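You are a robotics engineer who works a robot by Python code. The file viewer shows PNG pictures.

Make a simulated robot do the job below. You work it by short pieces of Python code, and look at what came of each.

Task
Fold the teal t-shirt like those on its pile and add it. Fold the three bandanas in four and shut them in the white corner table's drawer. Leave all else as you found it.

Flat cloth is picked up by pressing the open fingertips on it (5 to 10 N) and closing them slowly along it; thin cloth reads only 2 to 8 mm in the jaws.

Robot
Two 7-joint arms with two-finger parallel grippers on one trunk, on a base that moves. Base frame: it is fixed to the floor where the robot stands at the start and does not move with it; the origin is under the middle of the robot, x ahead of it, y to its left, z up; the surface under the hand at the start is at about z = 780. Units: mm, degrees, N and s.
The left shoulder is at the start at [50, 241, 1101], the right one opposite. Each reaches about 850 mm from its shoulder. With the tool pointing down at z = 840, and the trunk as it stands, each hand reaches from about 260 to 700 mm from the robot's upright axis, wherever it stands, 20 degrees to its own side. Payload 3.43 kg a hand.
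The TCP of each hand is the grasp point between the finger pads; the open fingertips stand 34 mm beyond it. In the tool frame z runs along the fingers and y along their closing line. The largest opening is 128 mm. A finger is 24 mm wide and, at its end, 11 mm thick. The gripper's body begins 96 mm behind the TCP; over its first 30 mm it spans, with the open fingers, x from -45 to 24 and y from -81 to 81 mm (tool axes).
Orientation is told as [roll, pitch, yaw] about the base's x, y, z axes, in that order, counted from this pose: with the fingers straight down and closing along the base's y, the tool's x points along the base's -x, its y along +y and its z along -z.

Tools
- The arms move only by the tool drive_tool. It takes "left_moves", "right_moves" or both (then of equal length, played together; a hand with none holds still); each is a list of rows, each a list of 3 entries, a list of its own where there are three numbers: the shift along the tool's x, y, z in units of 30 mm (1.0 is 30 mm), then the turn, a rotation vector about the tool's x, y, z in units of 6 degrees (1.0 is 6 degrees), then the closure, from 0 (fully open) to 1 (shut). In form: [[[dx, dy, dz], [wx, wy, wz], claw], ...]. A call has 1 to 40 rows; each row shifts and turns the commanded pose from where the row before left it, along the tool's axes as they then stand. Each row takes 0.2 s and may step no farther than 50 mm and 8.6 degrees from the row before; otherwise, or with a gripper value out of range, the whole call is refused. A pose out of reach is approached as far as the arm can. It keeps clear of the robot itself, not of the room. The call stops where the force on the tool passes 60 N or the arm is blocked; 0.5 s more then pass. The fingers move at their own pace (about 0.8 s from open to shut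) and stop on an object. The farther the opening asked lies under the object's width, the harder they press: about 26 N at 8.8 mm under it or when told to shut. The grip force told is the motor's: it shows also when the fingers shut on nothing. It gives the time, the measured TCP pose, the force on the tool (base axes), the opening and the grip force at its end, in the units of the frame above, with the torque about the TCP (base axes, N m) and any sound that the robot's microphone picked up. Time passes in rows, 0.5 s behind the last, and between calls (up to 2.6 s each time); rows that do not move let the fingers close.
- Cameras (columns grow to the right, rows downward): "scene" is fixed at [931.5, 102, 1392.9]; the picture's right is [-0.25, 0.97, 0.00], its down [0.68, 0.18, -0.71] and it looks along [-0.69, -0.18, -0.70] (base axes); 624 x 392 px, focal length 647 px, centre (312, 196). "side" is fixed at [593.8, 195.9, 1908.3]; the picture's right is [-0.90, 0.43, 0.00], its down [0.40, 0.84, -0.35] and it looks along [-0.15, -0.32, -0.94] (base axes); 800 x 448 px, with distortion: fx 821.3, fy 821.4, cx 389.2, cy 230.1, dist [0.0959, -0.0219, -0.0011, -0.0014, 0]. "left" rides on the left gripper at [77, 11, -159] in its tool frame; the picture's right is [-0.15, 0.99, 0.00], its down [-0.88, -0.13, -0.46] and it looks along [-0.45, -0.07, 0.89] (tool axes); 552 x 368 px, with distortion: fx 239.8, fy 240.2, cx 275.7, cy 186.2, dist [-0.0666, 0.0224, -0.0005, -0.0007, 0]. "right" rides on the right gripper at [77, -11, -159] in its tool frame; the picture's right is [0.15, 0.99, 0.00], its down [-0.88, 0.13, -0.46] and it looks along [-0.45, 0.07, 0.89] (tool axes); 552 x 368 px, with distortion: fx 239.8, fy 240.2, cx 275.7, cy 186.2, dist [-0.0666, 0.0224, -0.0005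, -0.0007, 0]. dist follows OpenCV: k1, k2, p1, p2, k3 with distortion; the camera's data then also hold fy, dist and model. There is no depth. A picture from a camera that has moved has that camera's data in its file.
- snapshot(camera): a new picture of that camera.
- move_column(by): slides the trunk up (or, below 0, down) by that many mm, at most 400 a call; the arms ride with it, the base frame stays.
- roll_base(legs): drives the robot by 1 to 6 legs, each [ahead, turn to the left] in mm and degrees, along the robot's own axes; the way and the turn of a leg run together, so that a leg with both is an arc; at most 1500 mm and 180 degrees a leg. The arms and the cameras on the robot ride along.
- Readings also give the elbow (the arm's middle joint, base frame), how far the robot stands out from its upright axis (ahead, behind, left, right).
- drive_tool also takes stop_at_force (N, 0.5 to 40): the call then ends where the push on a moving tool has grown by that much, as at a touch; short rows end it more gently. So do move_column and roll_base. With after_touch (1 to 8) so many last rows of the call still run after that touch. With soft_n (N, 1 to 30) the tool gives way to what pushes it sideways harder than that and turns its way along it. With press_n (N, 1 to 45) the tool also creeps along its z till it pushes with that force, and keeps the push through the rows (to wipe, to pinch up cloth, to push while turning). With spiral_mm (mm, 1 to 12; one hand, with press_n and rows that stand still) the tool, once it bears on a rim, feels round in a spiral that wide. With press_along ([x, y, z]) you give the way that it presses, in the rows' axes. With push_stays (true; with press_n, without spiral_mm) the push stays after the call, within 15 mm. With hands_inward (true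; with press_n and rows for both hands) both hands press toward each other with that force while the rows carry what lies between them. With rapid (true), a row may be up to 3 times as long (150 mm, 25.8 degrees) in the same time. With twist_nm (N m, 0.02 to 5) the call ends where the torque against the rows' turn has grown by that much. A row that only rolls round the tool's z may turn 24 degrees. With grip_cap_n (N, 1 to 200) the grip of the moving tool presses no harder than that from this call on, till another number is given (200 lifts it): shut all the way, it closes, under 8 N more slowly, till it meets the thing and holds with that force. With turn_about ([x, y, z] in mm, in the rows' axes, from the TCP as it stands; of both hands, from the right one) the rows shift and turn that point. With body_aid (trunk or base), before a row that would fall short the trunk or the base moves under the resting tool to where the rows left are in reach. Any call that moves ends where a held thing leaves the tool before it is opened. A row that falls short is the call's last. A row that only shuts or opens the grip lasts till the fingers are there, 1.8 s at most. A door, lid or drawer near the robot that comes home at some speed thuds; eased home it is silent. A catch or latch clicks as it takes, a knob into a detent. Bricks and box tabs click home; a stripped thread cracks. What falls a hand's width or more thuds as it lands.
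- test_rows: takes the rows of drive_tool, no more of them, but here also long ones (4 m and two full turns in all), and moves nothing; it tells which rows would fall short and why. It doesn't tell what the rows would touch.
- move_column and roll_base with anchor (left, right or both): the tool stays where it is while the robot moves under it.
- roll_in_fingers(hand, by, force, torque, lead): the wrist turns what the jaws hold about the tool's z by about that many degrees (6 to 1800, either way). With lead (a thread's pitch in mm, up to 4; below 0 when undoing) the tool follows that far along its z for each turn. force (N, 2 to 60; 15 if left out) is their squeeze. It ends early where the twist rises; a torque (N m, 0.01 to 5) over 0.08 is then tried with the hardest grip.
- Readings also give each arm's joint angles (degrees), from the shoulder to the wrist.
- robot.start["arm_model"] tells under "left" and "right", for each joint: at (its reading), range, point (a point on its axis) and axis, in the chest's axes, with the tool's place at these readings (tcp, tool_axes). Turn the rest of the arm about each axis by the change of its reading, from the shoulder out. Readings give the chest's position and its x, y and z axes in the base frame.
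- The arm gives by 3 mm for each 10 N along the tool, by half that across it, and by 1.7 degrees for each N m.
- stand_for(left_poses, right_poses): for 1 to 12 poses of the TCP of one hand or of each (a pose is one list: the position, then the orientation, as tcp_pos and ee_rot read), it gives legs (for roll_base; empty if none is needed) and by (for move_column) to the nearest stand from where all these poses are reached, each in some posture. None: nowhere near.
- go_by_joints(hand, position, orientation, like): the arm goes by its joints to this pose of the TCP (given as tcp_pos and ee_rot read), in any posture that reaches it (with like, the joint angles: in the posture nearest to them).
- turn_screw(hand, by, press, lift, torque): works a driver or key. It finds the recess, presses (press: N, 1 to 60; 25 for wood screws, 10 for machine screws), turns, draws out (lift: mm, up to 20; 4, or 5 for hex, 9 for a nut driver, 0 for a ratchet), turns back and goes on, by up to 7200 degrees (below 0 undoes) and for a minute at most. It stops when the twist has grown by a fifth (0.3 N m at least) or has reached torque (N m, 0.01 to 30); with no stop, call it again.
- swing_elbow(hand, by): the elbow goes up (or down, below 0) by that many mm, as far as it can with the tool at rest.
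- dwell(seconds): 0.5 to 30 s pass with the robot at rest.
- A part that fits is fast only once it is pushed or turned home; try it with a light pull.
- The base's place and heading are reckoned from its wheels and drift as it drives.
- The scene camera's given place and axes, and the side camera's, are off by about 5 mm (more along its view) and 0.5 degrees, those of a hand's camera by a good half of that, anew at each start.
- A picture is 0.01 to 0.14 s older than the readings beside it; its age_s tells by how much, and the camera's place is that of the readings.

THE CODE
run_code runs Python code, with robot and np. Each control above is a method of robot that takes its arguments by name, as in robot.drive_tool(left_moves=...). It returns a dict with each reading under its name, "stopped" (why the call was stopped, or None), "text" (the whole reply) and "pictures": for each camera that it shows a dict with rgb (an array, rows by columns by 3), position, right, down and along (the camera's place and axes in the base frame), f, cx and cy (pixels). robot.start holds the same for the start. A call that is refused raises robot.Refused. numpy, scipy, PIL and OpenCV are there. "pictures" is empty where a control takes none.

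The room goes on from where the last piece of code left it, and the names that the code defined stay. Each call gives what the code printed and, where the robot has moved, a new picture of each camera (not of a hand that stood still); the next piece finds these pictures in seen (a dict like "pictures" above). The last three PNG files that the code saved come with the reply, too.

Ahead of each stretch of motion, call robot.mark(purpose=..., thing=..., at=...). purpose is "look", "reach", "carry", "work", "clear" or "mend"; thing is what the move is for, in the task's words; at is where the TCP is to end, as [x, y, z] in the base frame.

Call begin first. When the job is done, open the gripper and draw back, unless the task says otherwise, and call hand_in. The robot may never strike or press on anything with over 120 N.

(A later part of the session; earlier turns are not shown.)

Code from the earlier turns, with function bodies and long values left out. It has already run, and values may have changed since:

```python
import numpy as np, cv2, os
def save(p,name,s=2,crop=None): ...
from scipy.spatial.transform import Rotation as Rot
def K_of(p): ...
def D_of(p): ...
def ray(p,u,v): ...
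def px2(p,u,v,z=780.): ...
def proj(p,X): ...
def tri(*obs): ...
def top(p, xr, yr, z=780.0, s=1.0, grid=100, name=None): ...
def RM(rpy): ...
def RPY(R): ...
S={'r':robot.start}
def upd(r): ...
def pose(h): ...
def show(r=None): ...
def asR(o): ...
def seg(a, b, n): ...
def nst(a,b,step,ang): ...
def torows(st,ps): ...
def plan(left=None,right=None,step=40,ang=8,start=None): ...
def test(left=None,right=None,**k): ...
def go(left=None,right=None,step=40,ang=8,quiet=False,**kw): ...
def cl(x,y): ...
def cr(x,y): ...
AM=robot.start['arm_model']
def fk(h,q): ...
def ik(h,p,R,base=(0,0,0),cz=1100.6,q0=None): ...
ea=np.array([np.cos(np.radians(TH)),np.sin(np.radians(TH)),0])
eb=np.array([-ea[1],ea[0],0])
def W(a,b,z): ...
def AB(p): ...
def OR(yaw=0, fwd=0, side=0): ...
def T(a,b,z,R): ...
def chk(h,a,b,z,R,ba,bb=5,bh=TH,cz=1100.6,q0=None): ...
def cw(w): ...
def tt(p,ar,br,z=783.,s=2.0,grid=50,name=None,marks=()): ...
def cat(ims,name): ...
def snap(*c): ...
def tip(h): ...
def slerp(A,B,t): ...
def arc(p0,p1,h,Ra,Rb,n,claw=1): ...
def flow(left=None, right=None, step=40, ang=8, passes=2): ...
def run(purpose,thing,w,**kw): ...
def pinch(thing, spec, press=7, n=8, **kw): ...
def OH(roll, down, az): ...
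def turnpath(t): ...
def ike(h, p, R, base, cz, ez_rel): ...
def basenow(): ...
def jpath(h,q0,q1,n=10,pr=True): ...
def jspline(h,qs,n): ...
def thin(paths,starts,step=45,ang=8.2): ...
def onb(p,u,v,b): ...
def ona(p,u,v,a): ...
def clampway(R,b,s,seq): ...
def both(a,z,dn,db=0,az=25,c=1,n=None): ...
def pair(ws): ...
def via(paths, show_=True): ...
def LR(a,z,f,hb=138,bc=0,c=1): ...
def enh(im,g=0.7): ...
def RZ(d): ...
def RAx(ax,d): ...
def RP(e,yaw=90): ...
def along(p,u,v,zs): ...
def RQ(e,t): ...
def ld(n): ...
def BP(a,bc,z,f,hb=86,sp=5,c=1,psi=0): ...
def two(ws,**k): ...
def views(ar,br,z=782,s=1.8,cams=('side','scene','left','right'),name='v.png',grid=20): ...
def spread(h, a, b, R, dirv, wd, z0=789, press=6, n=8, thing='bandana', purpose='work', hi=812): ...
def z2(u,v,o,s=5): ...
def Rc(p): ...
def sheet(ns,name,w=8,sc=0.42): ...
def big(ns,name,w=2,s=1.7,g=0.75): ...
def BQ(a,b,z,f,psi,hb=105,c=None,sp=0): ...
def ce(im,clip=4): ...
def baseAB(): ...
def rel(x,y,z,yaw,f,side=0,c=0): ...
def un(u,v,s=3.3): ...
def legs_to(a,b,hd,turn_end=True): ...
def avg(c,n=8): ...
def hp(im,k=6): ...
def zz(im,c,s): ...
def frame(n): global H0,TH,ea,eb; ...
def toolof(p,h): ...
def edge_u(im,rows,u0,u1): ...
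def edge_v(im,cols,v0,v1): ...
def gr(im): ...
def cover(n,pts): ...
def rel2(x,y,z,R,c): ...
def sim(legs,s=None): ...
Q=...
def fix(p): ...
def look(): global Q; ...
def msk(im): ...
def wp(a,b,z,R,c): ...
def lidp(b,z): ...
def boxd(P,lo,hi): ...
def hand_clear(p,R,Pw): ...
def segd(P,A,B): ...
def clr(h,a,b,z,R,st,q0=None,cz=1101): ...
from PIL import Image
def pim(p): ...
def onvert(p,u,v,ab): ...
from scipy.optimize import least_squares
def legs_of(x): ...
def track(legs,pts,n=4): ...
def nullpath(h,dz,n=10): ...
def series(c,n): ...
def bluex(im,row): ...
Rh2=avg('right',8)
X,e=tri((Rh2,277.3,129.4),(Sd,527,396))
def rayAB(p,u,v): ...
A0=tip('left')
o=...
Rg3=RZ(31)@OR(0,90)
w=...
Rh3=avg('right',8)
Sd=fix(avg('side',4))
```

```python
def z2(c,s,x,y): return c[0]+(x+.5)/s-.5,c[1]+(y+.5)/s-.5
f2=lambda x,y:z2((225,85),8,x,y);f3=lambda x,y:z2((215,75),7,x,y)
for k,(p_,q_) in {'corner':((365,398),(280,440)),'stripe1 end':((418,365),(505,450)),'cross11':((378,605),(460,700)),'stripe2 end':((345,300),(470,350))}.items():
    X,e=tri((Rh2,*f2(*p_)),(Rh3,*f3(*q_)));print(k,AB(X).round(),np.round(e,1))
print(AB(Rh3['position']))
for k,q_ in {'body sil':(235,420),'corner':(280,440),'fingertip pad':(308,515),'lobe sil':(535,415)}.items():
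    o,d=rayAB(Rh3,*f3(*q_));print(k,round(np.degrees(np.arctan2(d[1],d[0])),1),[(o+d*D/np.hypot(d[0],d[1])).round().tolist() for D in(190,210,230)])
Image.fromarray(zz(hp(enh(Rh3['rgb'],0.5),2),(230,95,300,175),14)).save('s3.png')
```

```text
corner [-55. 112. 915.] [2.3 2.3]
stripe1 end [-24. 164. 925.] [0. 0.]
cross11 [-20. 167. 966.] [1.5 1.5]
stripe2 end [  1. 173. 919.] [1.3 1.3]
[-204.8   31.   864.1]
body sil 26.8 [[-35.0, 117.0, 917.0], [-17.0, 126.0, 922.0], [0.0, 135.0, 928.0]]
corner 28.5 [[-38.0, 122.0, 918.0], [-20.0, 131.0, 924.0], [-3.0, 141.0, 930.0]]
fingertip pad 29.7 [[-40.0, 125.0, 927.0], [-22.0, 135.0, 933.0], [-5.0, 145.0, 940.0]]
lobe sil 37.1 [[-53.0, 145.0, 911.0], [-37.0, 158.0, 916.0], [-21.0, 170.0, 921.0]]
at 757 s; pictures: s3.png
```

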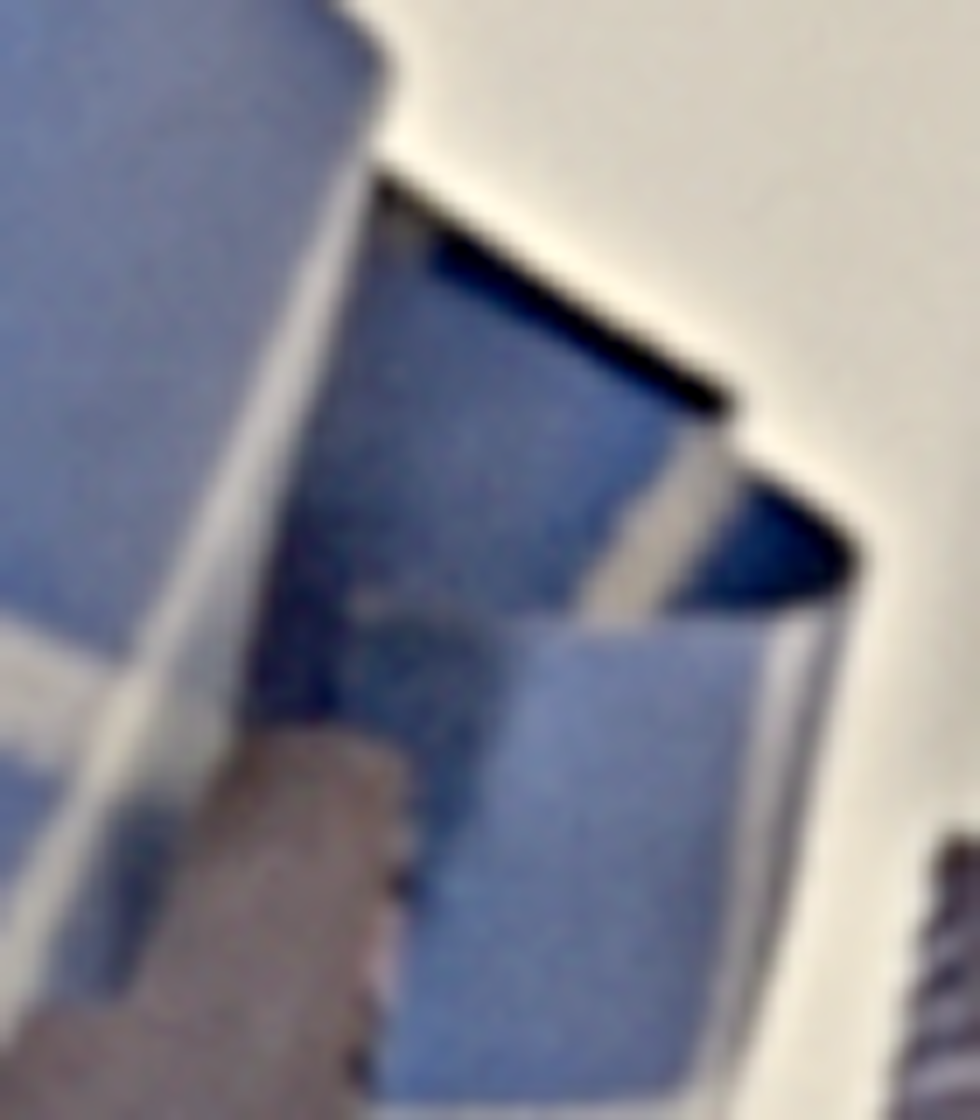

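```python
Rg4=RZ(38)@OR(0,90)
w=flow(right=[wp(-61,127,937,RZ(36)@OR(0,90),cw(30)),wp(-55.5,122.5,937,Rg4,cw(30))],step=8,ang=3,passes=0)
r=run('mend','navy bandana',w)
upd(robot.dwell(seconds=0.5))
Rh4=avg('right',8);Sd=fix(avg('side',4))
cat([zz(enh(Rh4['rgb'],0.5),(215,75,335,215),7),zz(enh(Sd['rgb'],0.6),(470,270,600,440),6)],'s2.png')
```

```text
t 758.6 stopped: None base [-136.4, -36.5, -9.2] chest [-138.3, -36.5, 1099.3]
  left [370.4, 54.4, 1251.6] [0.6, -67.7, -5.1] F [-1.8, -0.7, -1.0] w 1.9 gf 25.9 q [-16.9, 141.4, 61.0, 120.3, 79.7, -70.2, 84.4] el [60.0, 358.0, 1339.0]
  right [318.2, 52.0, 937.1] [-155.2, -89.9, -176.2] F [-2.6, 1.9, 0.9] w 29.8 gf 0.1 q [51.7, 11.0, -90.7, 114.5, -33.9, -63.5, 81.2] el [105.0, -360.0, 908.0]
  > right joints allow a turn about the tool's z of: [120.0, -190.0]
  > stops so far: 1
tips [   0.4  114.9 1238.7] [-55.2 122.3 937.2]
right noise 3.007661084029468
side noise 1.9296686891895
at 759 s; pictures: scene, right, side, s2.png
```

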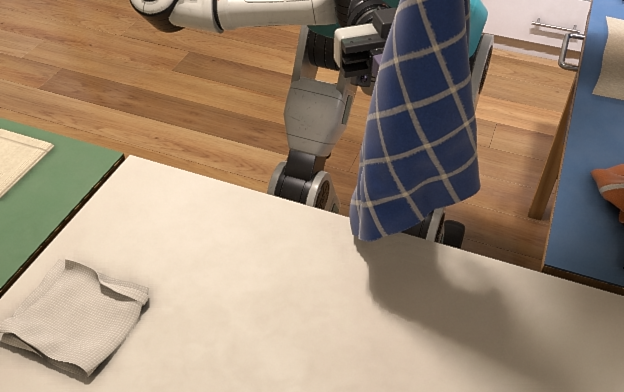

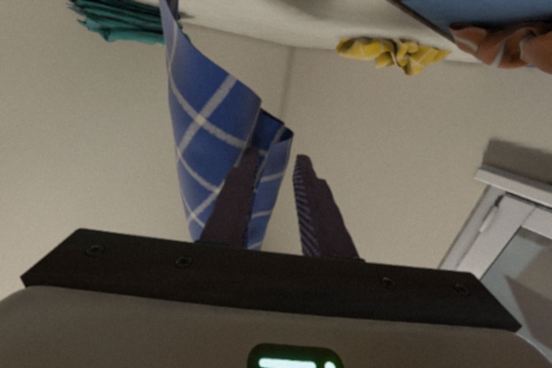

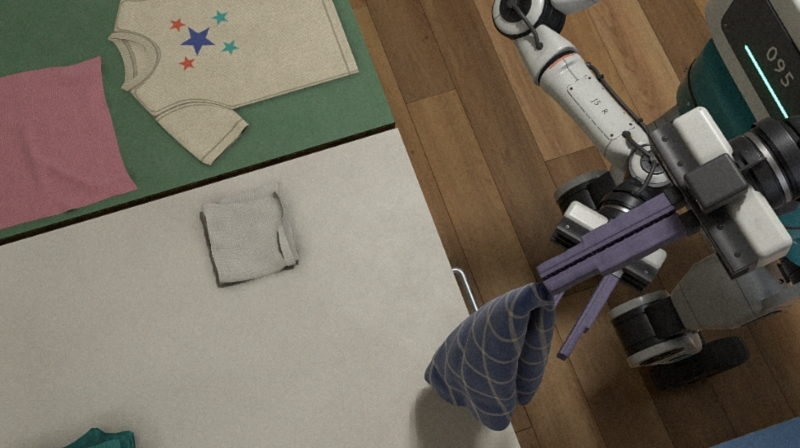

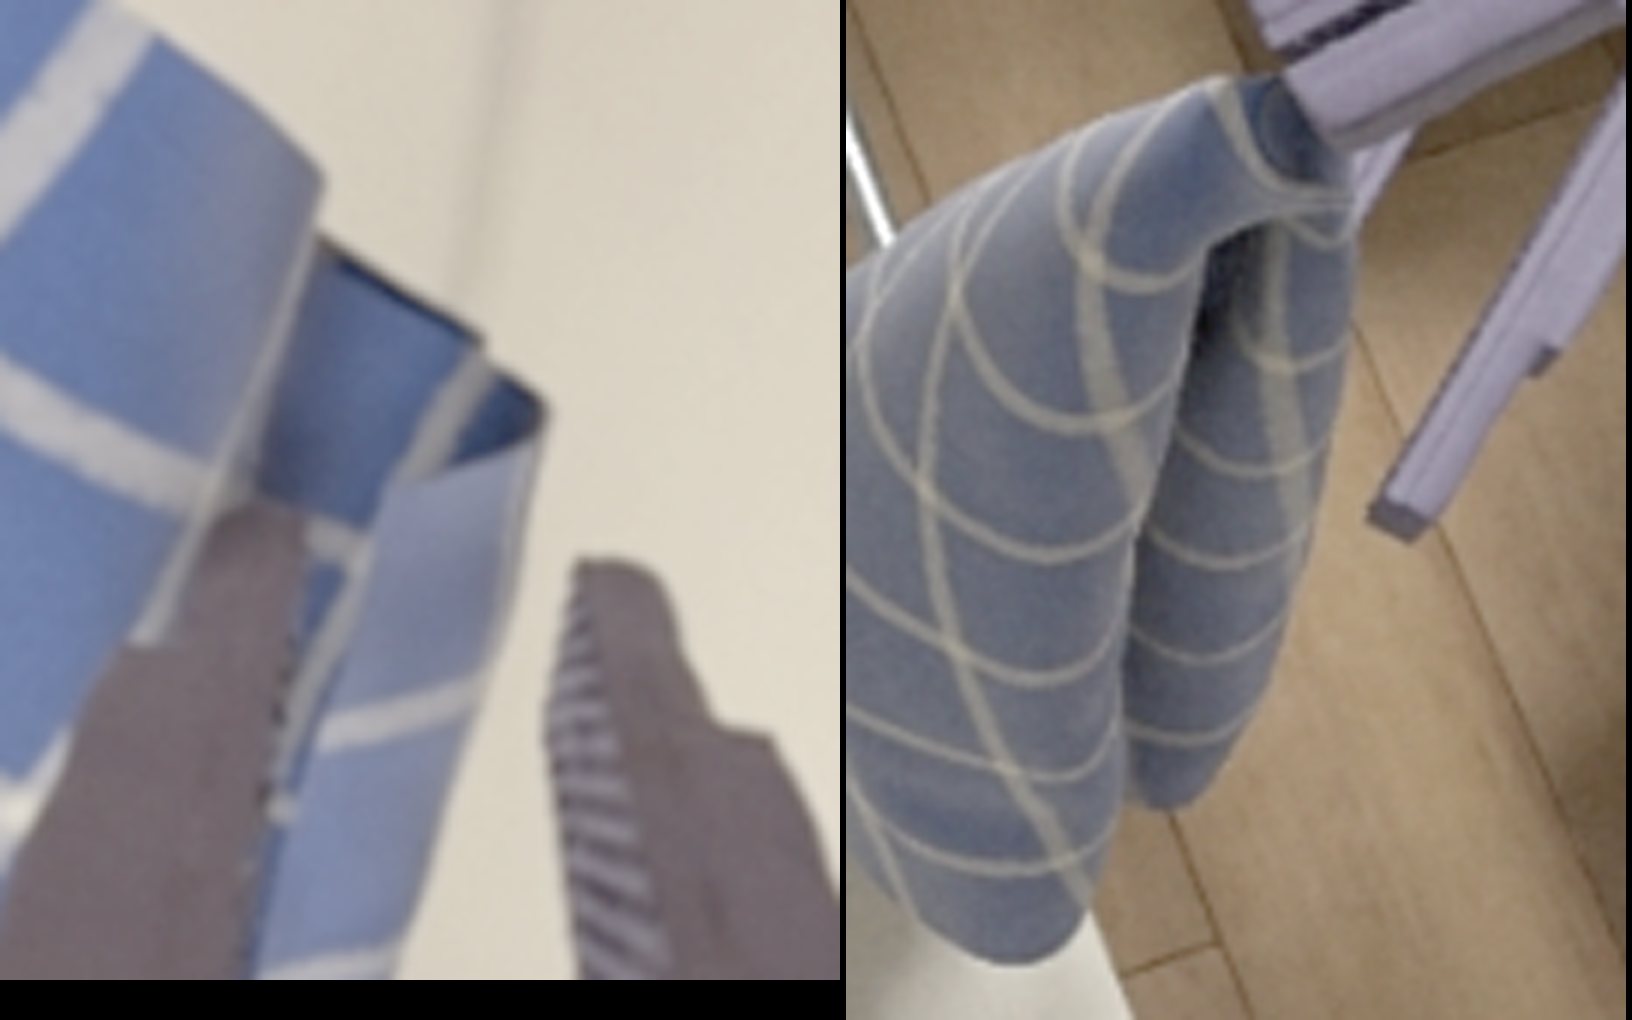

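```python
o,d=rayAB(Rh4,*f3(388,488));print([(o+d*D/np.hypot(d[0],d[1])).round().tolist() for D in(195,205,215)])
X,e=tri((Rh4,*f3(535,425)),(Sd,470+(1195-846)/6,270+790/6));print(AB(X).round(),e)
Rg5=RZ(44)@OR(0,90)
w=flow(right=[wp(-44,137,939,RZ(41)@OR(0,90),cw(30)),wp(-32,151,940,Rg5,cw(30))],step=8,ang=3,passes=0)
r=run('reach','navy bandana',w)
Rh5=avg('right',8);Sd=fix(avg('side',4))
cat([zz(enh(Rh5['rgb'],0.5),(215,75,335,215),7),zz(enh(Sd['rgb'],0.6),(470,270,600,440),6)],'s1.png')
```

```text
[[-50.0, 118.0, 921.0], [-42.0, 124.0, 924.0], [-35.0, 130.0, 927.0]]
[-12. 176. 928.] [np.float64(0.6154854889893506), np.float64(0.6154854889893133)]
t 760.8 stopped: None base [-136.4, -36.5, -9.2] chest [-138.3, -36.5, 1099.6]
  left [370.3, 54.5, 1251.6] [0.6, -67.7, -5.2] F [-1.5, 0.5, -1.2] w 1.9 gf 26.1 q [-16.9, 141.4, 61.0, 120.4, 79.7, -70.2, 84.5] el [60.0, 358.0, 1339.0]
  right [347.8, 73.7, 939.7] [-160.2, -89.9, -164.9] F [-2.3, 0.0, 1.0] w 29.8 gf 0.1 q [55.8, 10.5, -89.3, 107.6, -30.4, -51.6, 84.3] el [119.0, -360.0, 927.0]
  > right joints allow a turn about the tool's z of: [130.0, -180.0]
  > stops so far: 1
tips [   0.3  114.9 1238.7] [-32.  151.3 939.8]
right noise 4.743203564830616
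side noise 1.9285092983925902
at 761 s; pictures: scene, right, side, s1.png
```

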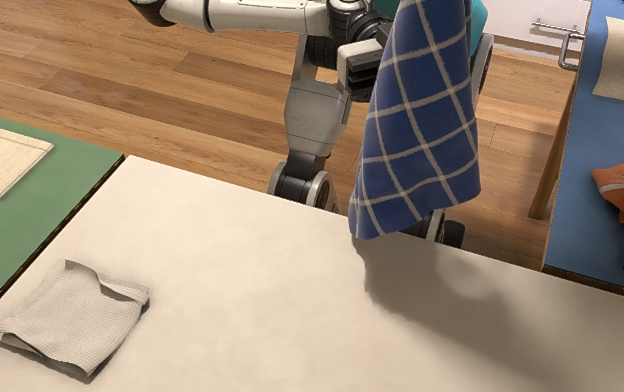

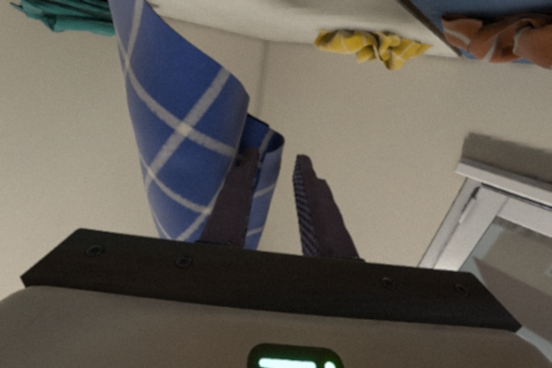

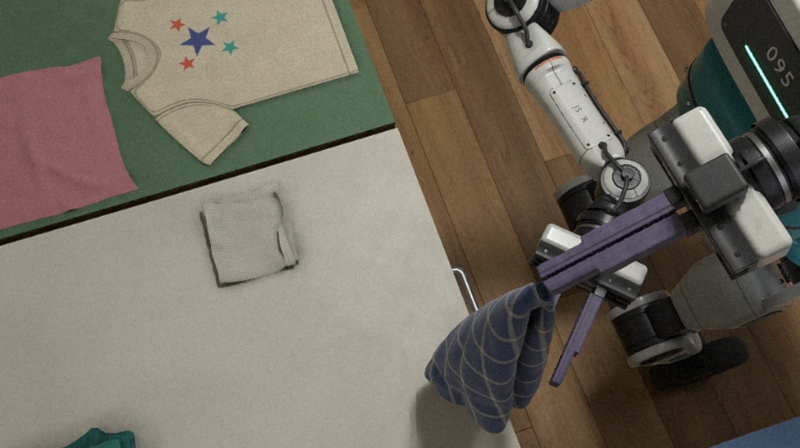

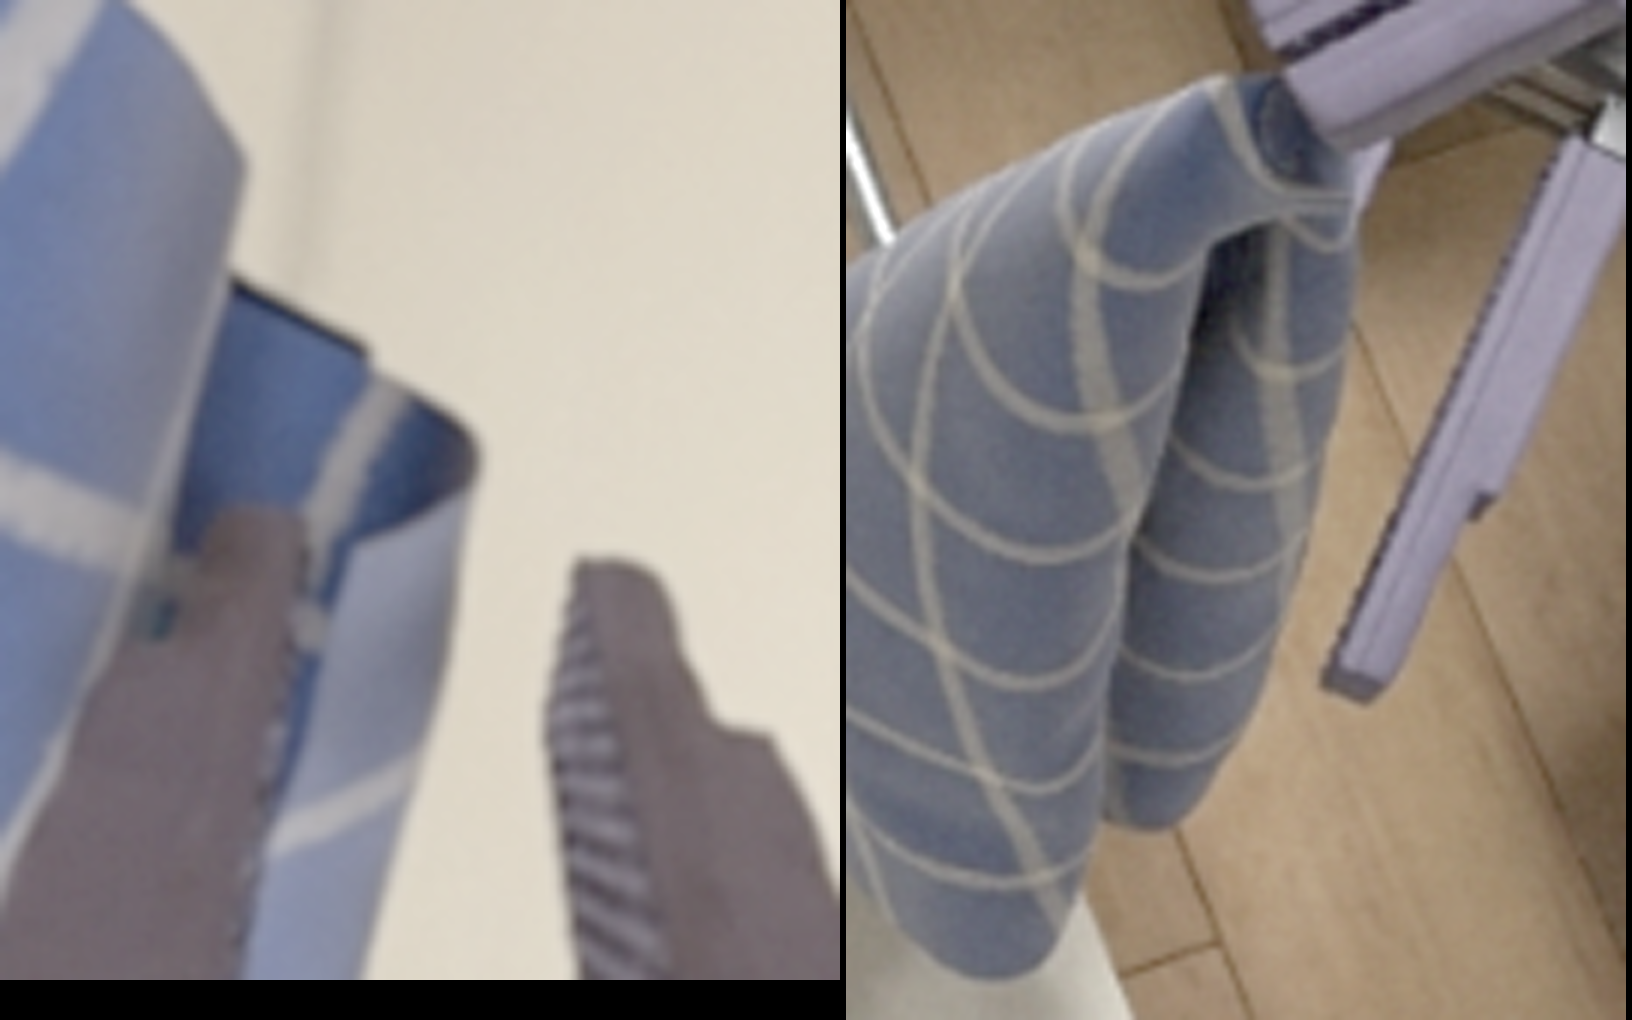

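```python
robot.mark(purpose='work',thing='navy bandana',at=[float(v) for v in T(-26,152,939,Rg5)])
r=go(right=[(T(-26,152,939,Rg5),Rg5,1,4),(None,None,1,2)])
Rh6=avg('right',4);Image.fromarray(zz(enh(Rh6['rgb'],0.5),(215,75,335,215),7)).save('s2.png')
RA=OR(0,52,-5);RB=RZ(8)@OR(90,52)
pl,Rl_=pose('left');pr,Rr_=pose('right')
A_=[(-3,120,1232),(-15,145,1195),(-35,178,1135),(-45,194,1085)];B_=[(-66,125,950),(-82,40,975),(-68,-50,1030),(-45,-97,1085)];ts=[0.1,0.42,0.78,1]
wsp=flow(left=[wp(*a_,slerp(Rl_,RA,t),1) for a_,t in zip(A_,ts)],right=[wp(*b_,slerp(Rr_,RB,t),1) for b_,t in zip(B_,ts)],step=22,ang=6)
print(len(wsp['left']),[round(np.linalg.norm(l[0]+34*l[1][:,2]-r_[0]-34*r_[1][:,2])) for l,r_ in zip(wsp['left'],wsp['right'])])
print(robot.test_rows(**plan(wsp['left'],wsp['right'],48,8.4))['text'])
```

```text
t 762.4 stopped: None base [-136.4, -36.5, -9.2] chest [-138.3, -36.5, 1099.6]
  left [370.4, 54.4, 1251.6] [0.6, -67.7, -5.2] F [-1.5, 0.4, -1.2] w 1.9 gf 26.0 q [-16.9, 141.4, 61.0, 120.4, 79.7, -70.2, 84.5] el [60.0, 358.0, 1339.0]
  right [353.4, 73.0, 939.3] [-156.6, -89.9, -168.5] F [-2.8, 1.3, 1.3] w 1.9 gf 26.0 q [56.0, 10.4, -89.0, 106.7, -30.2, -50.7, 84.5] el [119.0, -360.0, 927.0]
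  > right joints allow a turn about the tool's z of: [130.0, -180.0]
  > stops so far: 1
right noise 2.535746936339896
18 [297, 292, 285, 277, 268, 261, 255, 250, 244, 240, 238, 240, 244, 250, 257, 265, 277, 291]
every row is in reach
at 763 s; pictures: scene, right, side, s2.png
```

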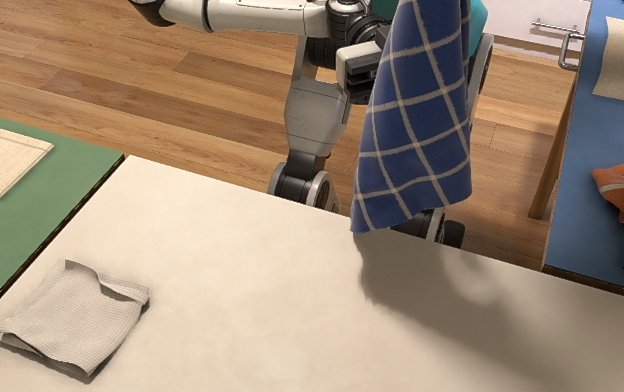

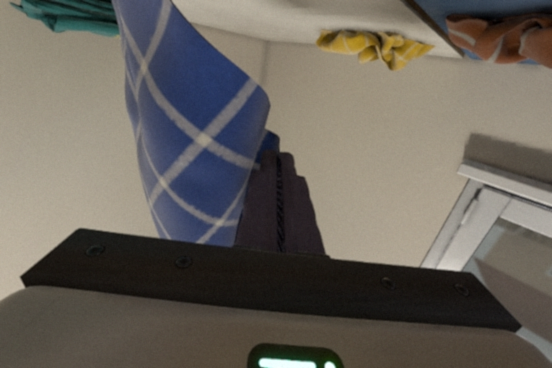

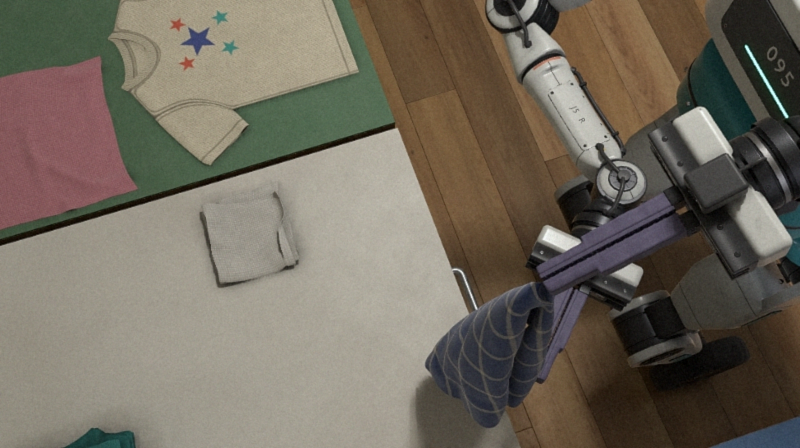

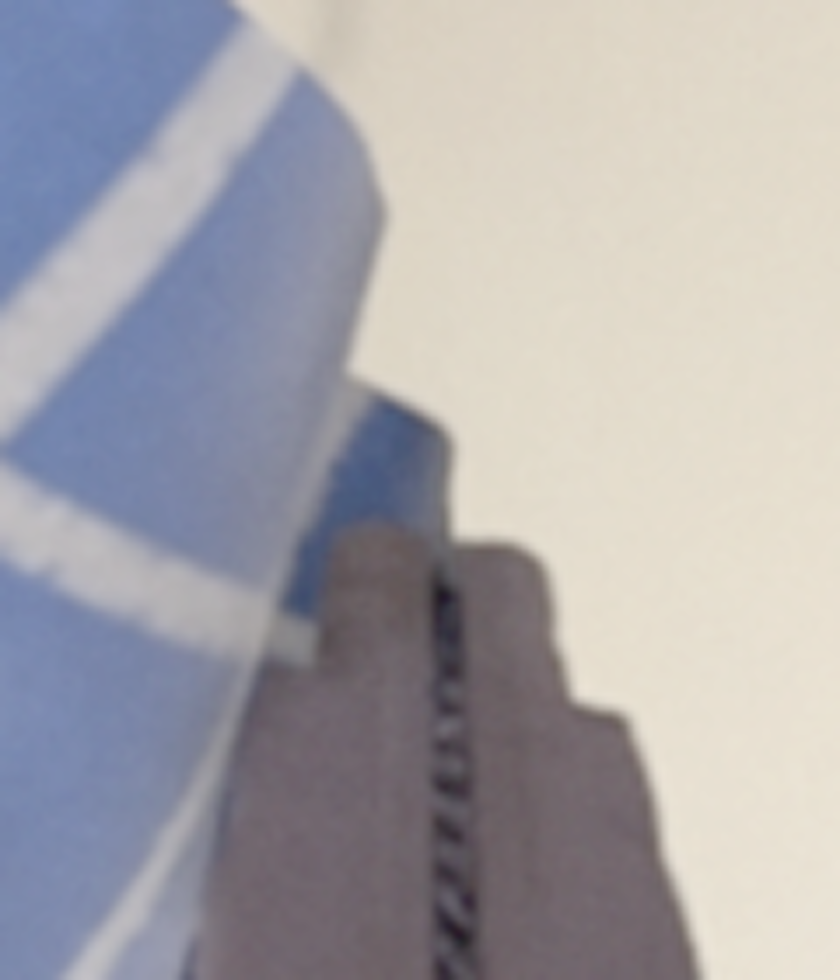

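```python
r=run('work','navy bandana',wsp)
look();cat([zz(enh(Q['left']['rgb'],0.6),(0,0,552,368),1.6),zz(enh(Q['right']['rgb'],0.6),(0,0,552,368),1.6)],'s1.png')
```

```text
t 767.6 stopped: None base [-136.4, -36.5, -9.2] chest [-138.3, -36.5, 1099.4]
  left [343.8, 142.9, 1105.6] [-8.6, -51.9, -2.2] F [0.1, -2.2, 0.6] w 1.9 gf 25.6 q [-18.3, 112.4, 50.1, 137.2, 79.8, -67.0, 73.0] el [48.0, 462.0, 1221.0]
  right [295.3, -148.6, 1106.0] [-51.9, -0.2, 88.4] F [0.3, 3.4, -0.6] w 1.9 gf 25.8 q [117.1, 26.9, -81.8, 125.7, 69.6, -93.7, 0.9] el [102.0, -444.0, 1232.0]
  > left joints allow a turn about the tool's z of: [240.0, -100.0]
  > right joints allow a turn about the tool's z of: [180.0, -180.0]
  > stops so far: 1
tips [ -44.6  193.5 1084.9] [ -45.7  -96.6 1085. ]
at 768 s; pictures: scene, right, left, side, s1.png
```

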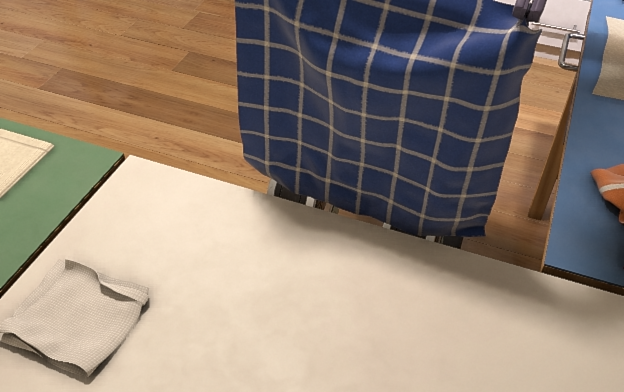

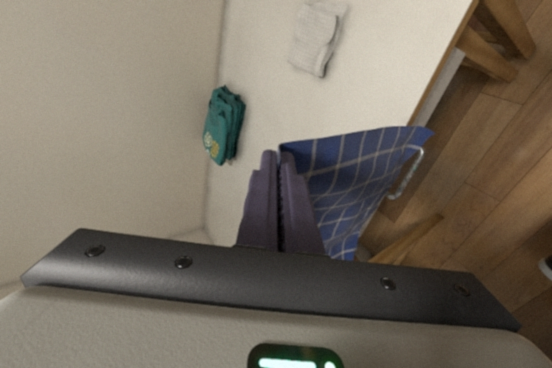

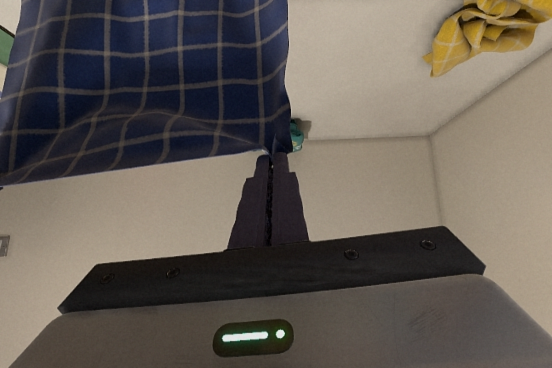

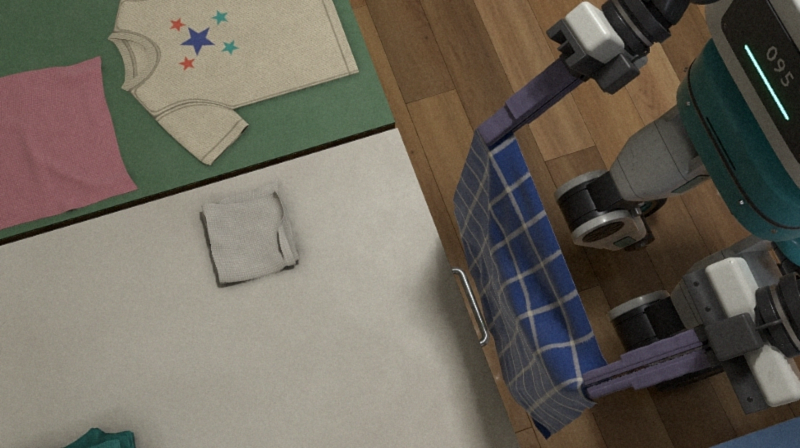

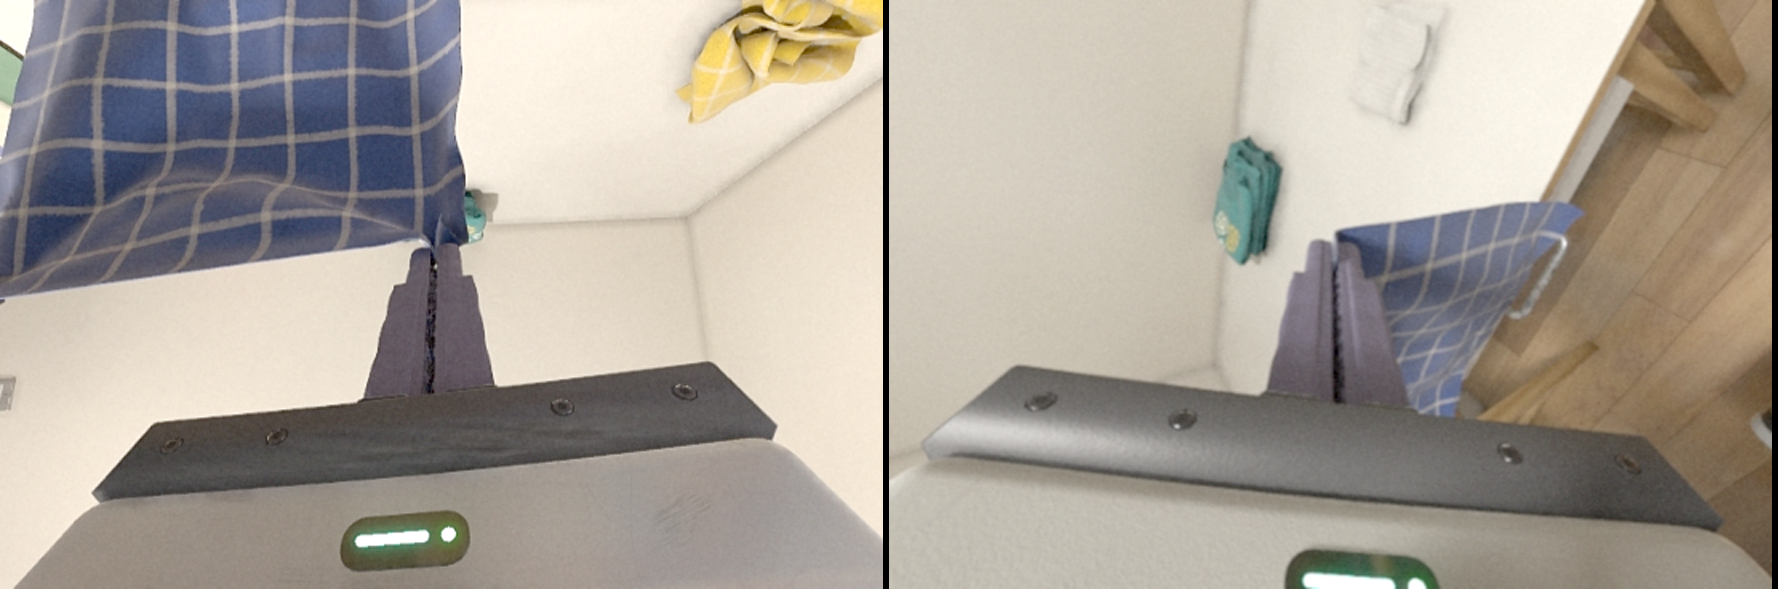

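```python
X,e=tri((Q['scene'],484,236),(Q['side'],547,437));print('D',AB(X).round(),e)
X,e=tri((Q['scene'],245,159),(Q['right'],433,133));print('C',AB(X).round(),e)
nullpath('left',-300,6)
def BN(a,z,f,bc=48,hb=146,c=1,azr=8):
    Rl=OR(0,f,-5);Rr=RZ(azr)@OR(90,f);return wp(a,bc+hb,z,Rl,c),wp(a,bc-hb,z,Rr,c)
ws=[BN(-35,1060,52),BN(30,1035,56),BN(130,975,62),BN(220,920,66),BN(280,880,68)]
w=two(ws,step=30);print(len(w['left']),robot.test_rows(**plan(w['left'],w['right'],48,8.4))['text'])
bs,cz=basenow()
for i,h in enumerate(('left','right')):
    q=np.array(S['r'][h+'_joint angles'])
    for x in ws: q,e,pts=ik(h,x[i][0],x[i][1],bs,cz,q);print(h,round(e),q.round(),pts[3].round())
```

```text
D [-48. 218. 780.] [np.float64(5.846248091017731), np.float64(5.846248091017727)]
C [ -62. -119.  787.] [np.float64(1.1535099408834262), np.float64(1.1535099408834535)]
[-19. 112.  50. 137.  80. -67.  73.] [104. 522. 122.]
[-50. 108.  85. 137.  76. -79.  70.] [139. 530.  72.]
[-66. 108. 102. 137.  75. -83.  69.] [151. 530.  50.]
[-66. 107. 102. 138.  75. -83.  68.] [147. 532.  48.]
[-66. 106. 102. 138.  75. -82.  68.] [143. 534.  46.]
[-66. 105. 102. 138.  75. -81.  67.] [139. 536.  44.]
[-66. 104. 102. 139.  75. -80.  67.] [134. 537.  42.]
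15 left hand would fall short: row 13, 14, 15 (row 13: joint 1, 2 at its end (1 is at the shoulder); short by 9.0 mm and 0.0 degrees; another posture of the arm reaches the last pose; with body_aid the robot looks for a place from which the rows are in reach)
left 0 [-22. 112.  48. 138.  74. -65.  75.] [112. 522. 117.]
left 0 [-34. 118.  46. 131.  58. -56.  82.] [150. 508. 124.]
left 0 [-57. 127.  49. 115.  33. -46.  97.] [224. 479.  98.]
left 0 [-64. 145.  37.  93.  14. -35. 125.] [292. 409. 100.]
left 64 [-64. 145.  33.  88.   6. -26. 133.] [291. 410.  99.]
right 0 [114.  28. -85. 127.  65. -92.   2.] [ 308. -367.  118.]
right 0 [109.  28. -92. 121.  52. -84.  -2.] [ 317. -370.   92.]
right 0 [  99.   26. -100.  106.   33.  -69.   -2.] [ 334. -360.   42.]
right 0 [  90.   20. -103.   84.   22.  -54.   -1.] [ 348. -328.   -2.]
right 0 [  84.   12. -104.   63.   17.  -41.   -0.] [ 355. -287.  -35.]
at 770 s; pictures: scene, side
```

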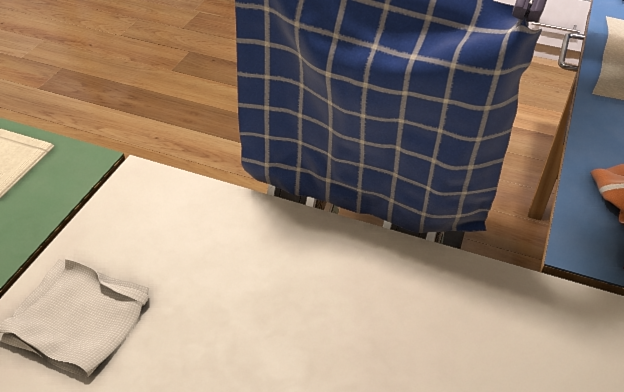

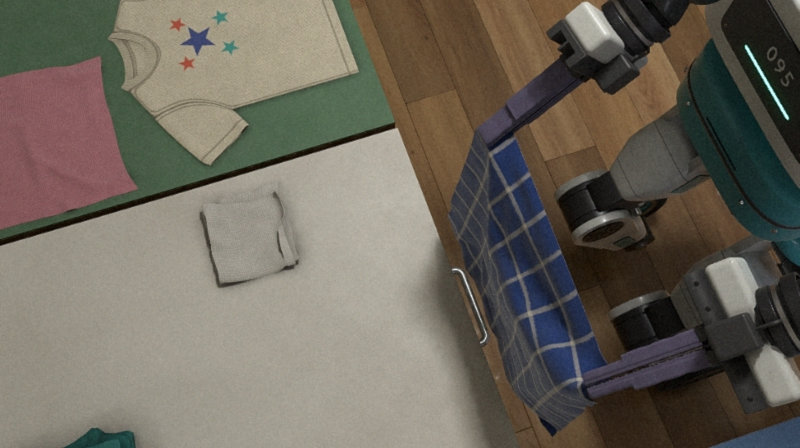

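```python
def BN(a,z,f,bc=48,hb=146,c=1,azr=8,azl=0,fl=None):
    Rl=RZ(azl)@OR(0,f if fl is None else fl,-5);Rr=RZ(azr)@OR(90,f);return wp(a,bc+hb,z,Rl,c),wp(a,bc-hb,z,Rr,c)
for am,zm,azl,fl in[(250,900,0,68),(250,900,-20,62),(270,890,-20,62),(270,890,-30,58),(290,870,-30,58),(290,870,-20,68)]:
    ws=[BN(-42,1058,52,azl=azl*.1),BN(30,1035,56,azl=azl*.4,fl=54),BN(130,980,62,azl=azl*.7,fl=58),BN(am,zm,66,azl=azl,fl=fl)]
    w=two(ws,step=30);print(am,zm,azl,fl,len(w['left']),robot.test_rows(**plan(w['left'],w['right'],48,8.4))['text'][:130])
```

```text
250 900 0 68 13 left hand would fall short: row 13 (row 13: joint 1, 2 at its end (1 is at the shoulder); short by 21.0 mm and 1.0 degrees; anothe
250 900 -20 62 13 left hand would fall short: row 13 (row 13: joint 1 at its end (1 is at the shoulder); short by 27.0 mm and 1.0 degrees; another p
270 890 -20 62 14 left hand would fall short: row 13, 14 (row 13: joint 1 at its end (1 is at the shoulder); short by 17.0 mm and 1.0 degrees; anoth
270 890 -30 58 14 left hand would fall short: row 13, 14 (row 13: joint 1, 2 at its end (1 is at the shoulder); short by 7.0 mm and 0.0 degrees; ano
290 870 -30 58 15 left hand would fall short: row 13, 14, 15 (row 13: joint 1, 2 at its end (1 is at the shoulder); short by 5.0 mm and 0.0 degrees;
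290 870 -20 68 15 left hand would fall short: row 13, 14, 15 (row 13: joint 1, 7 at its end (1 is at the shoulder); short by 9.0 mm and 1.0 degrees;
at 770 s; pictures: scene, side
```

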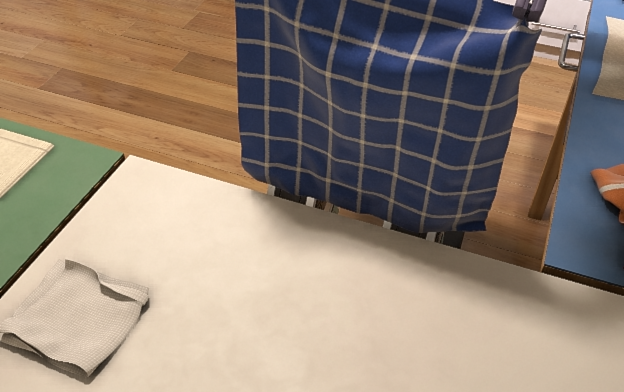

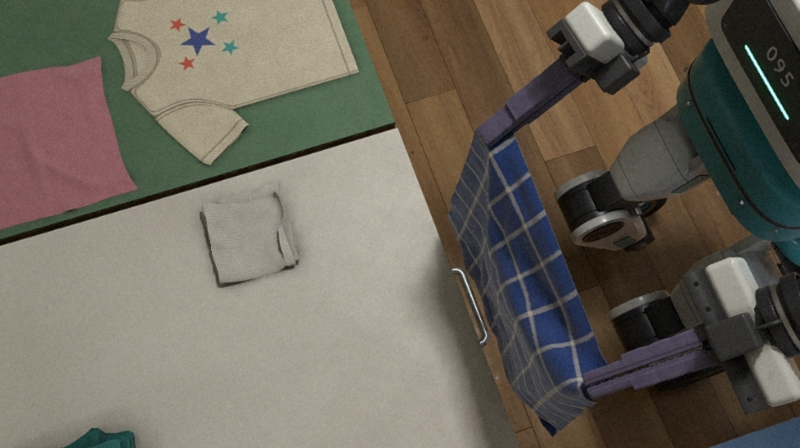

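```python
bs,cz=basenow();q0=np.array(S['r']['left_joint angles'])
def npath(h,p,R,q,dz,n=8):
    B=RZ(bs[2]);pc=B.T@(p-[bs[0],bs[1],cz]);Rc_=B.T@R;lo,hi=np.array(AM[h]['range']).T
    z0=fk(h,q)[2][3][2];out=[]
    for k in range(n+1):
        def f(x):
            a,A,pts=fk(h,x);return np.r_[a-pc,Rot.from_matrix(A.T@Rc_).as_rotvec()*300,(pts[3][2]-z0-dz*k/n)*0.3,(x-q)*0.03]
        s=least_squares(f,np.clip(q,lo+1,hi-1),bounds=(lo,hi));q=s.x;out.append((q.round(),fk(h,q)[2][3].round(),round(np.linalg.norm(s.fun[:6]),1)))
    return out
for az,f,a,b in[(-20,52,-45,194),(-30,52,-45,194),(-40,52,-45,194),(-50,52,-45,194),(-30,60,-45,194),(-40,60,-45,194)]:
    R=RZ(az)@OR(0,f,-5);p=T(a,b,1070,R);q,e,pts=ik('left',p,R,bs,cz,q0);print(az,f,'wrist',pts[5].round())
    for o in npath('left',p,R,q,-240,6): print('   ',*o)
```

```text
-20 52 wrist [279. 339. 136.]
    [-20.  97.  49. 132.  91. -59.  36.] [ 81. 547.  46.] 0.0
    [-66.  95.  97. 132.  89. -64.  36.] [ 93. 548.  22.] 0.9
    [-66.  95.  97. 133.  89. -64.  35.] [ 90. 548.  20.] 3.1
    [-66.  94.  97. 133.  89. -63.  35.] [ 87. 549.  19.] 5.3
    [-66.  93.  96. 133.  89. -63.  34.] [ 84. 549.  18.] 7.5
    [-66.  93.  96. 133.  89. -62.  34.] [ 81. 550.  16.] 9.7
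    [-66.  92.  96. 134.  89. -62.  34.] [ 78. 550.  15.] 12.0
-30 52 wrist [297. 372. 136.]
    [-22.  95.  49. 126. 102. -57.  16.] [ 77. 549.  32.] 0.0
    [-66.  93.  95. 127. 101. -60.  17.] [ 84. 549.  17.] 1.3
    [-66.  93.  95. 127. 101. -60.  16.] [ 81. 550.  16.] 3.3
    [-66.  92.  95. 127. 101. -60.  16.] [ 78. 550.  14.] 5.4
    [-66.  92.  94. 127. 101. -59.  16.] [ 76. 550.  13.] 7.5
    [-66.  91.  94. 128. 101. -59.  15.] [ 73. 551.  12.] 9.5
    [-66.  91.  94. 128. 101. -59.  15.] [ 71. 551.  11.] 11.6
-40 52 wrist [320. 401. 136.]
    [-25.  95.  50. 119. 115. -57.  -3.] [ 80. 549.  33.] 0.0
    [-66.  94.  93. 120. 112. -60.  -2.] [ 86. 549.  17.] 1.2
    [-66.  93.  93. 120. 112. -60.  -2.] [ 84. 550.  16.] 3.1
    [-66.  93.  93. 120. 112. -60.  -2.] [ 81. 550.  15.] 5.1
    [-66.  92.  92. 121. 112. -60.  -3.] [ 79. 550.  14.] 7.0
    [-66.  92.  92. 121. 113. -59.  -3.] [ 77. 550.  13.] 9.0
    [-66.  91.  92. 121. 113. -59.  -3.] [ 74. 551.  12.] 10.9
-50 52 wrist [348. 425. 136.]
    [-32.  97.  54. 112. 127. -60. -21.] [ 90. 546.  41.] 0.0
    [-66.  96.  91. 112. 123. -63. -19.] [ 98. 547.  21.] 0.9
    [-66.  96.  90. 112. 123. -63. -19.] [ 95. 548.  20.] 2.8
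    [-66.  95.  90. 112. 123. -63. -19.] [ 93. 548.  19.] 4.6
    [-66.  95.  90. 113. 123. -63. -19.] [ 91. 548.  18.] 6.5
    [-66.  94.  90. 113. 123. -62. -19.] [ 89. 549.  17.] 8.3
    [-66.  94.  90. 113. 123. -62. -19.] [ 87. 549.  16.] 10.2
-30 60 wrist [277. 380. 105.]
    [-20.  86.  47. 132.  95. -53.  17.] [ 60. 551. -13.] 0.0
    [ 13.  78.  18. 132.  91. -62.  17.] [ 82. 546. -52.] 0.1
    [ 22.  69.  14. 132.  87. -72.  17.] [109. 532. -93.] 0.0
    [ 28.  58.  14. 132.  83. -83.  16.] [ 143.  506. -133.] 0.0
    [ 34.  43.  16. 132.  76. -98.  13.] [ 191.  457. -172.] 0.0
    [  41.   27.   21.  132.   67. -115.    7.] [ 242.  387. -196.] 1.9
    [  40.   26.   22.  132.   66. -115.    6.] [ 241.  382. -200.] 5.7
-40 60 wrist [302. 412. 105.]
    [-19.  86.  44. 124. 111. -52.  -5.] [ 62. 551. -10.] 0.0
    [ 14.  79.  16. 124. 105. -61.  -1.] [ 82. 546. -50.] 0.1
    [ 22.  69.  13. 124.  99. -70.   1.] [108. 533. -90.] 0.0
    [ 28.  59.  14. 124.  93. -82.   2.] [ 141.  508. -130.] 0.0
    [ 35.  44.  17. 124.  85. -98.   2.] [ 190.  460. -170.] 0.0
    [  42.   27.   23.  124.   75. -115.   -2.] [ 244.  390. -191.] 1.9
    [  41.   27.   24.  125.   74. -115.   -2.] [ 243.  387. -195.] 5.4
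at 770 s; pictures: none, as the robot has not moved
```

```python
w=two([BN(-45,1060,54,azl=-30,fl=63)],step=20,ang=5,passes=0)
r=run('carry','navy bandana',w)
```

```text
t 772.1 stopped: None base [-136.4, -36.5, -9.2] chest [-138.3, -36.6, 1099.5]
  left [347.0, 156.2, 1075.6] [-11.0, -62.8, -29.9] F [-1.2, -5.1, 0.1] w 1.9 gf 25.7 q [-19.3, 80.9, 43.3, 134.0, 90.9, -50.3, 15.5] el [1.0, 497.0, 1061.0]
  right [294.8, -148.5, 1079.7] [-53.9, 0.0, 88.9] F [0.2, 5.1, -0.1] w 1.9 gf 25.9 q [114.5, 27.0, -85.0, 129.8, 63.4, -93.2, 4.6] el [108.0, -445.0, 1219.0]
  > left joints allow a turn about the tool's z of: [180.0, -150.0]
  > right joints allow a turn about the tool's z of: [180.0, -190.0]
  > stops so far: 1
tips [ -45.   192.4 1060.3] [ -45.5  -96.3 1059.7]
at 772 s; pictures: scene, right, left, side
```

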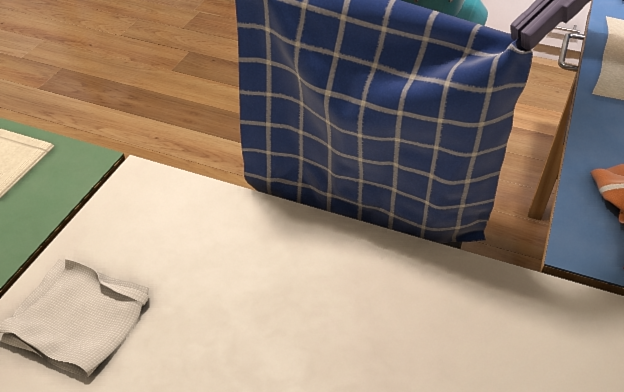

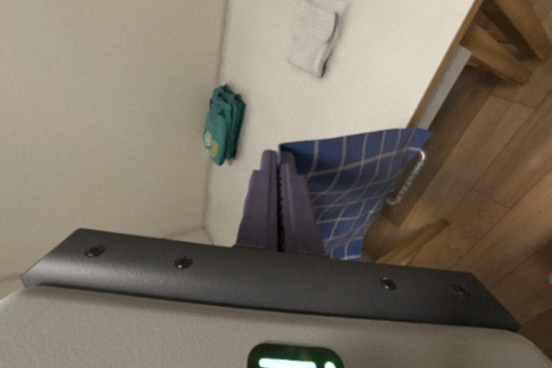

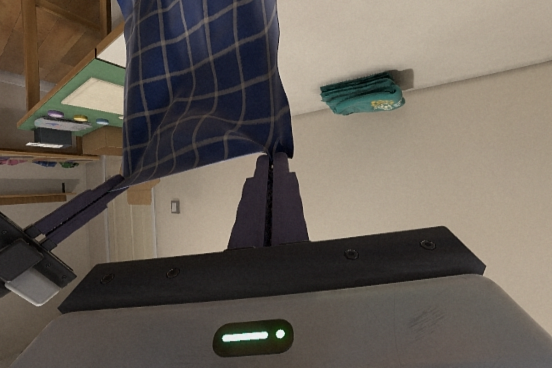

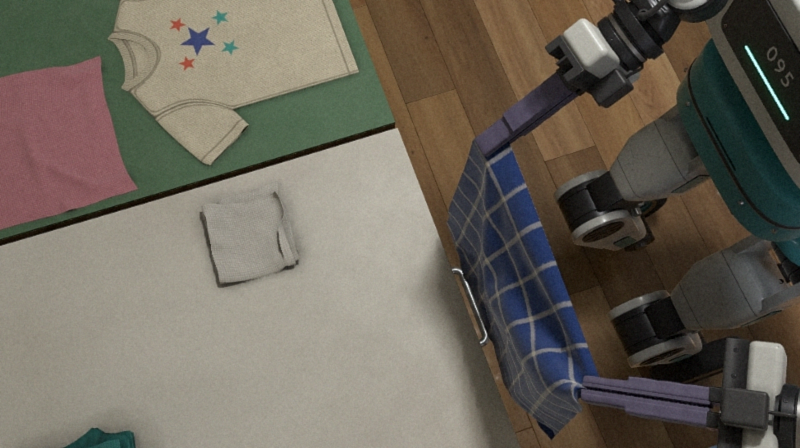

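```python
HB=143
ws=[BN(30,1035,56,azl=-26,fl=63,hb=HB),BN(130,975,60,azl=-20,fl=63,hb=HB),BN(220,910,64,azl=-14,fl=64,hb=HB),BN(292,862,67,azl=-10,fl=66,hb=HB)]
w=two(ws,step=26);print(len(w['left']))
r=run('work','navy bandana',w)
look();views((-60,380),(-180,280),782,1.5,('side','scene'),'s2.png',20)
```

```text
18
t 778.0 stopped: None base [-136.4, -36.5, -9.2] chest [-138.5, -36.5, 1101.6]
  left [672.5, 95.2, 875.0] [-11.3, -65.2, -8.9] F [-1.2, -2.1, -1.0] w 1.9 gf 25.9 q [50.7, 27.1, -35.6, 63.9, 38.3, -34.1, 11.3] el [196.0, 286.0, 936.0]
  right [624.0, -203.9, 874.9] [-67.0, 0.3, 88.7] F [-1.6, 1.5, 1.9] w 1.9 gf 26.5 q [81.7, 9.1, -103.2, 55.9, 17.6, -37.8, -2.6] el [169.0, -361.0, 1052.0]
  > left joints allow a turn about the tool's z of: [340.0, -220.0]
  > right joints allow a turn about the tool's z of: [240.0, -200.0]
  > stops so far: 1
tips [290.9 194.9 861. ] [292.1 -97.4 861.6]
at 778 s; pictures: scene, right, left, side, s2.png
```

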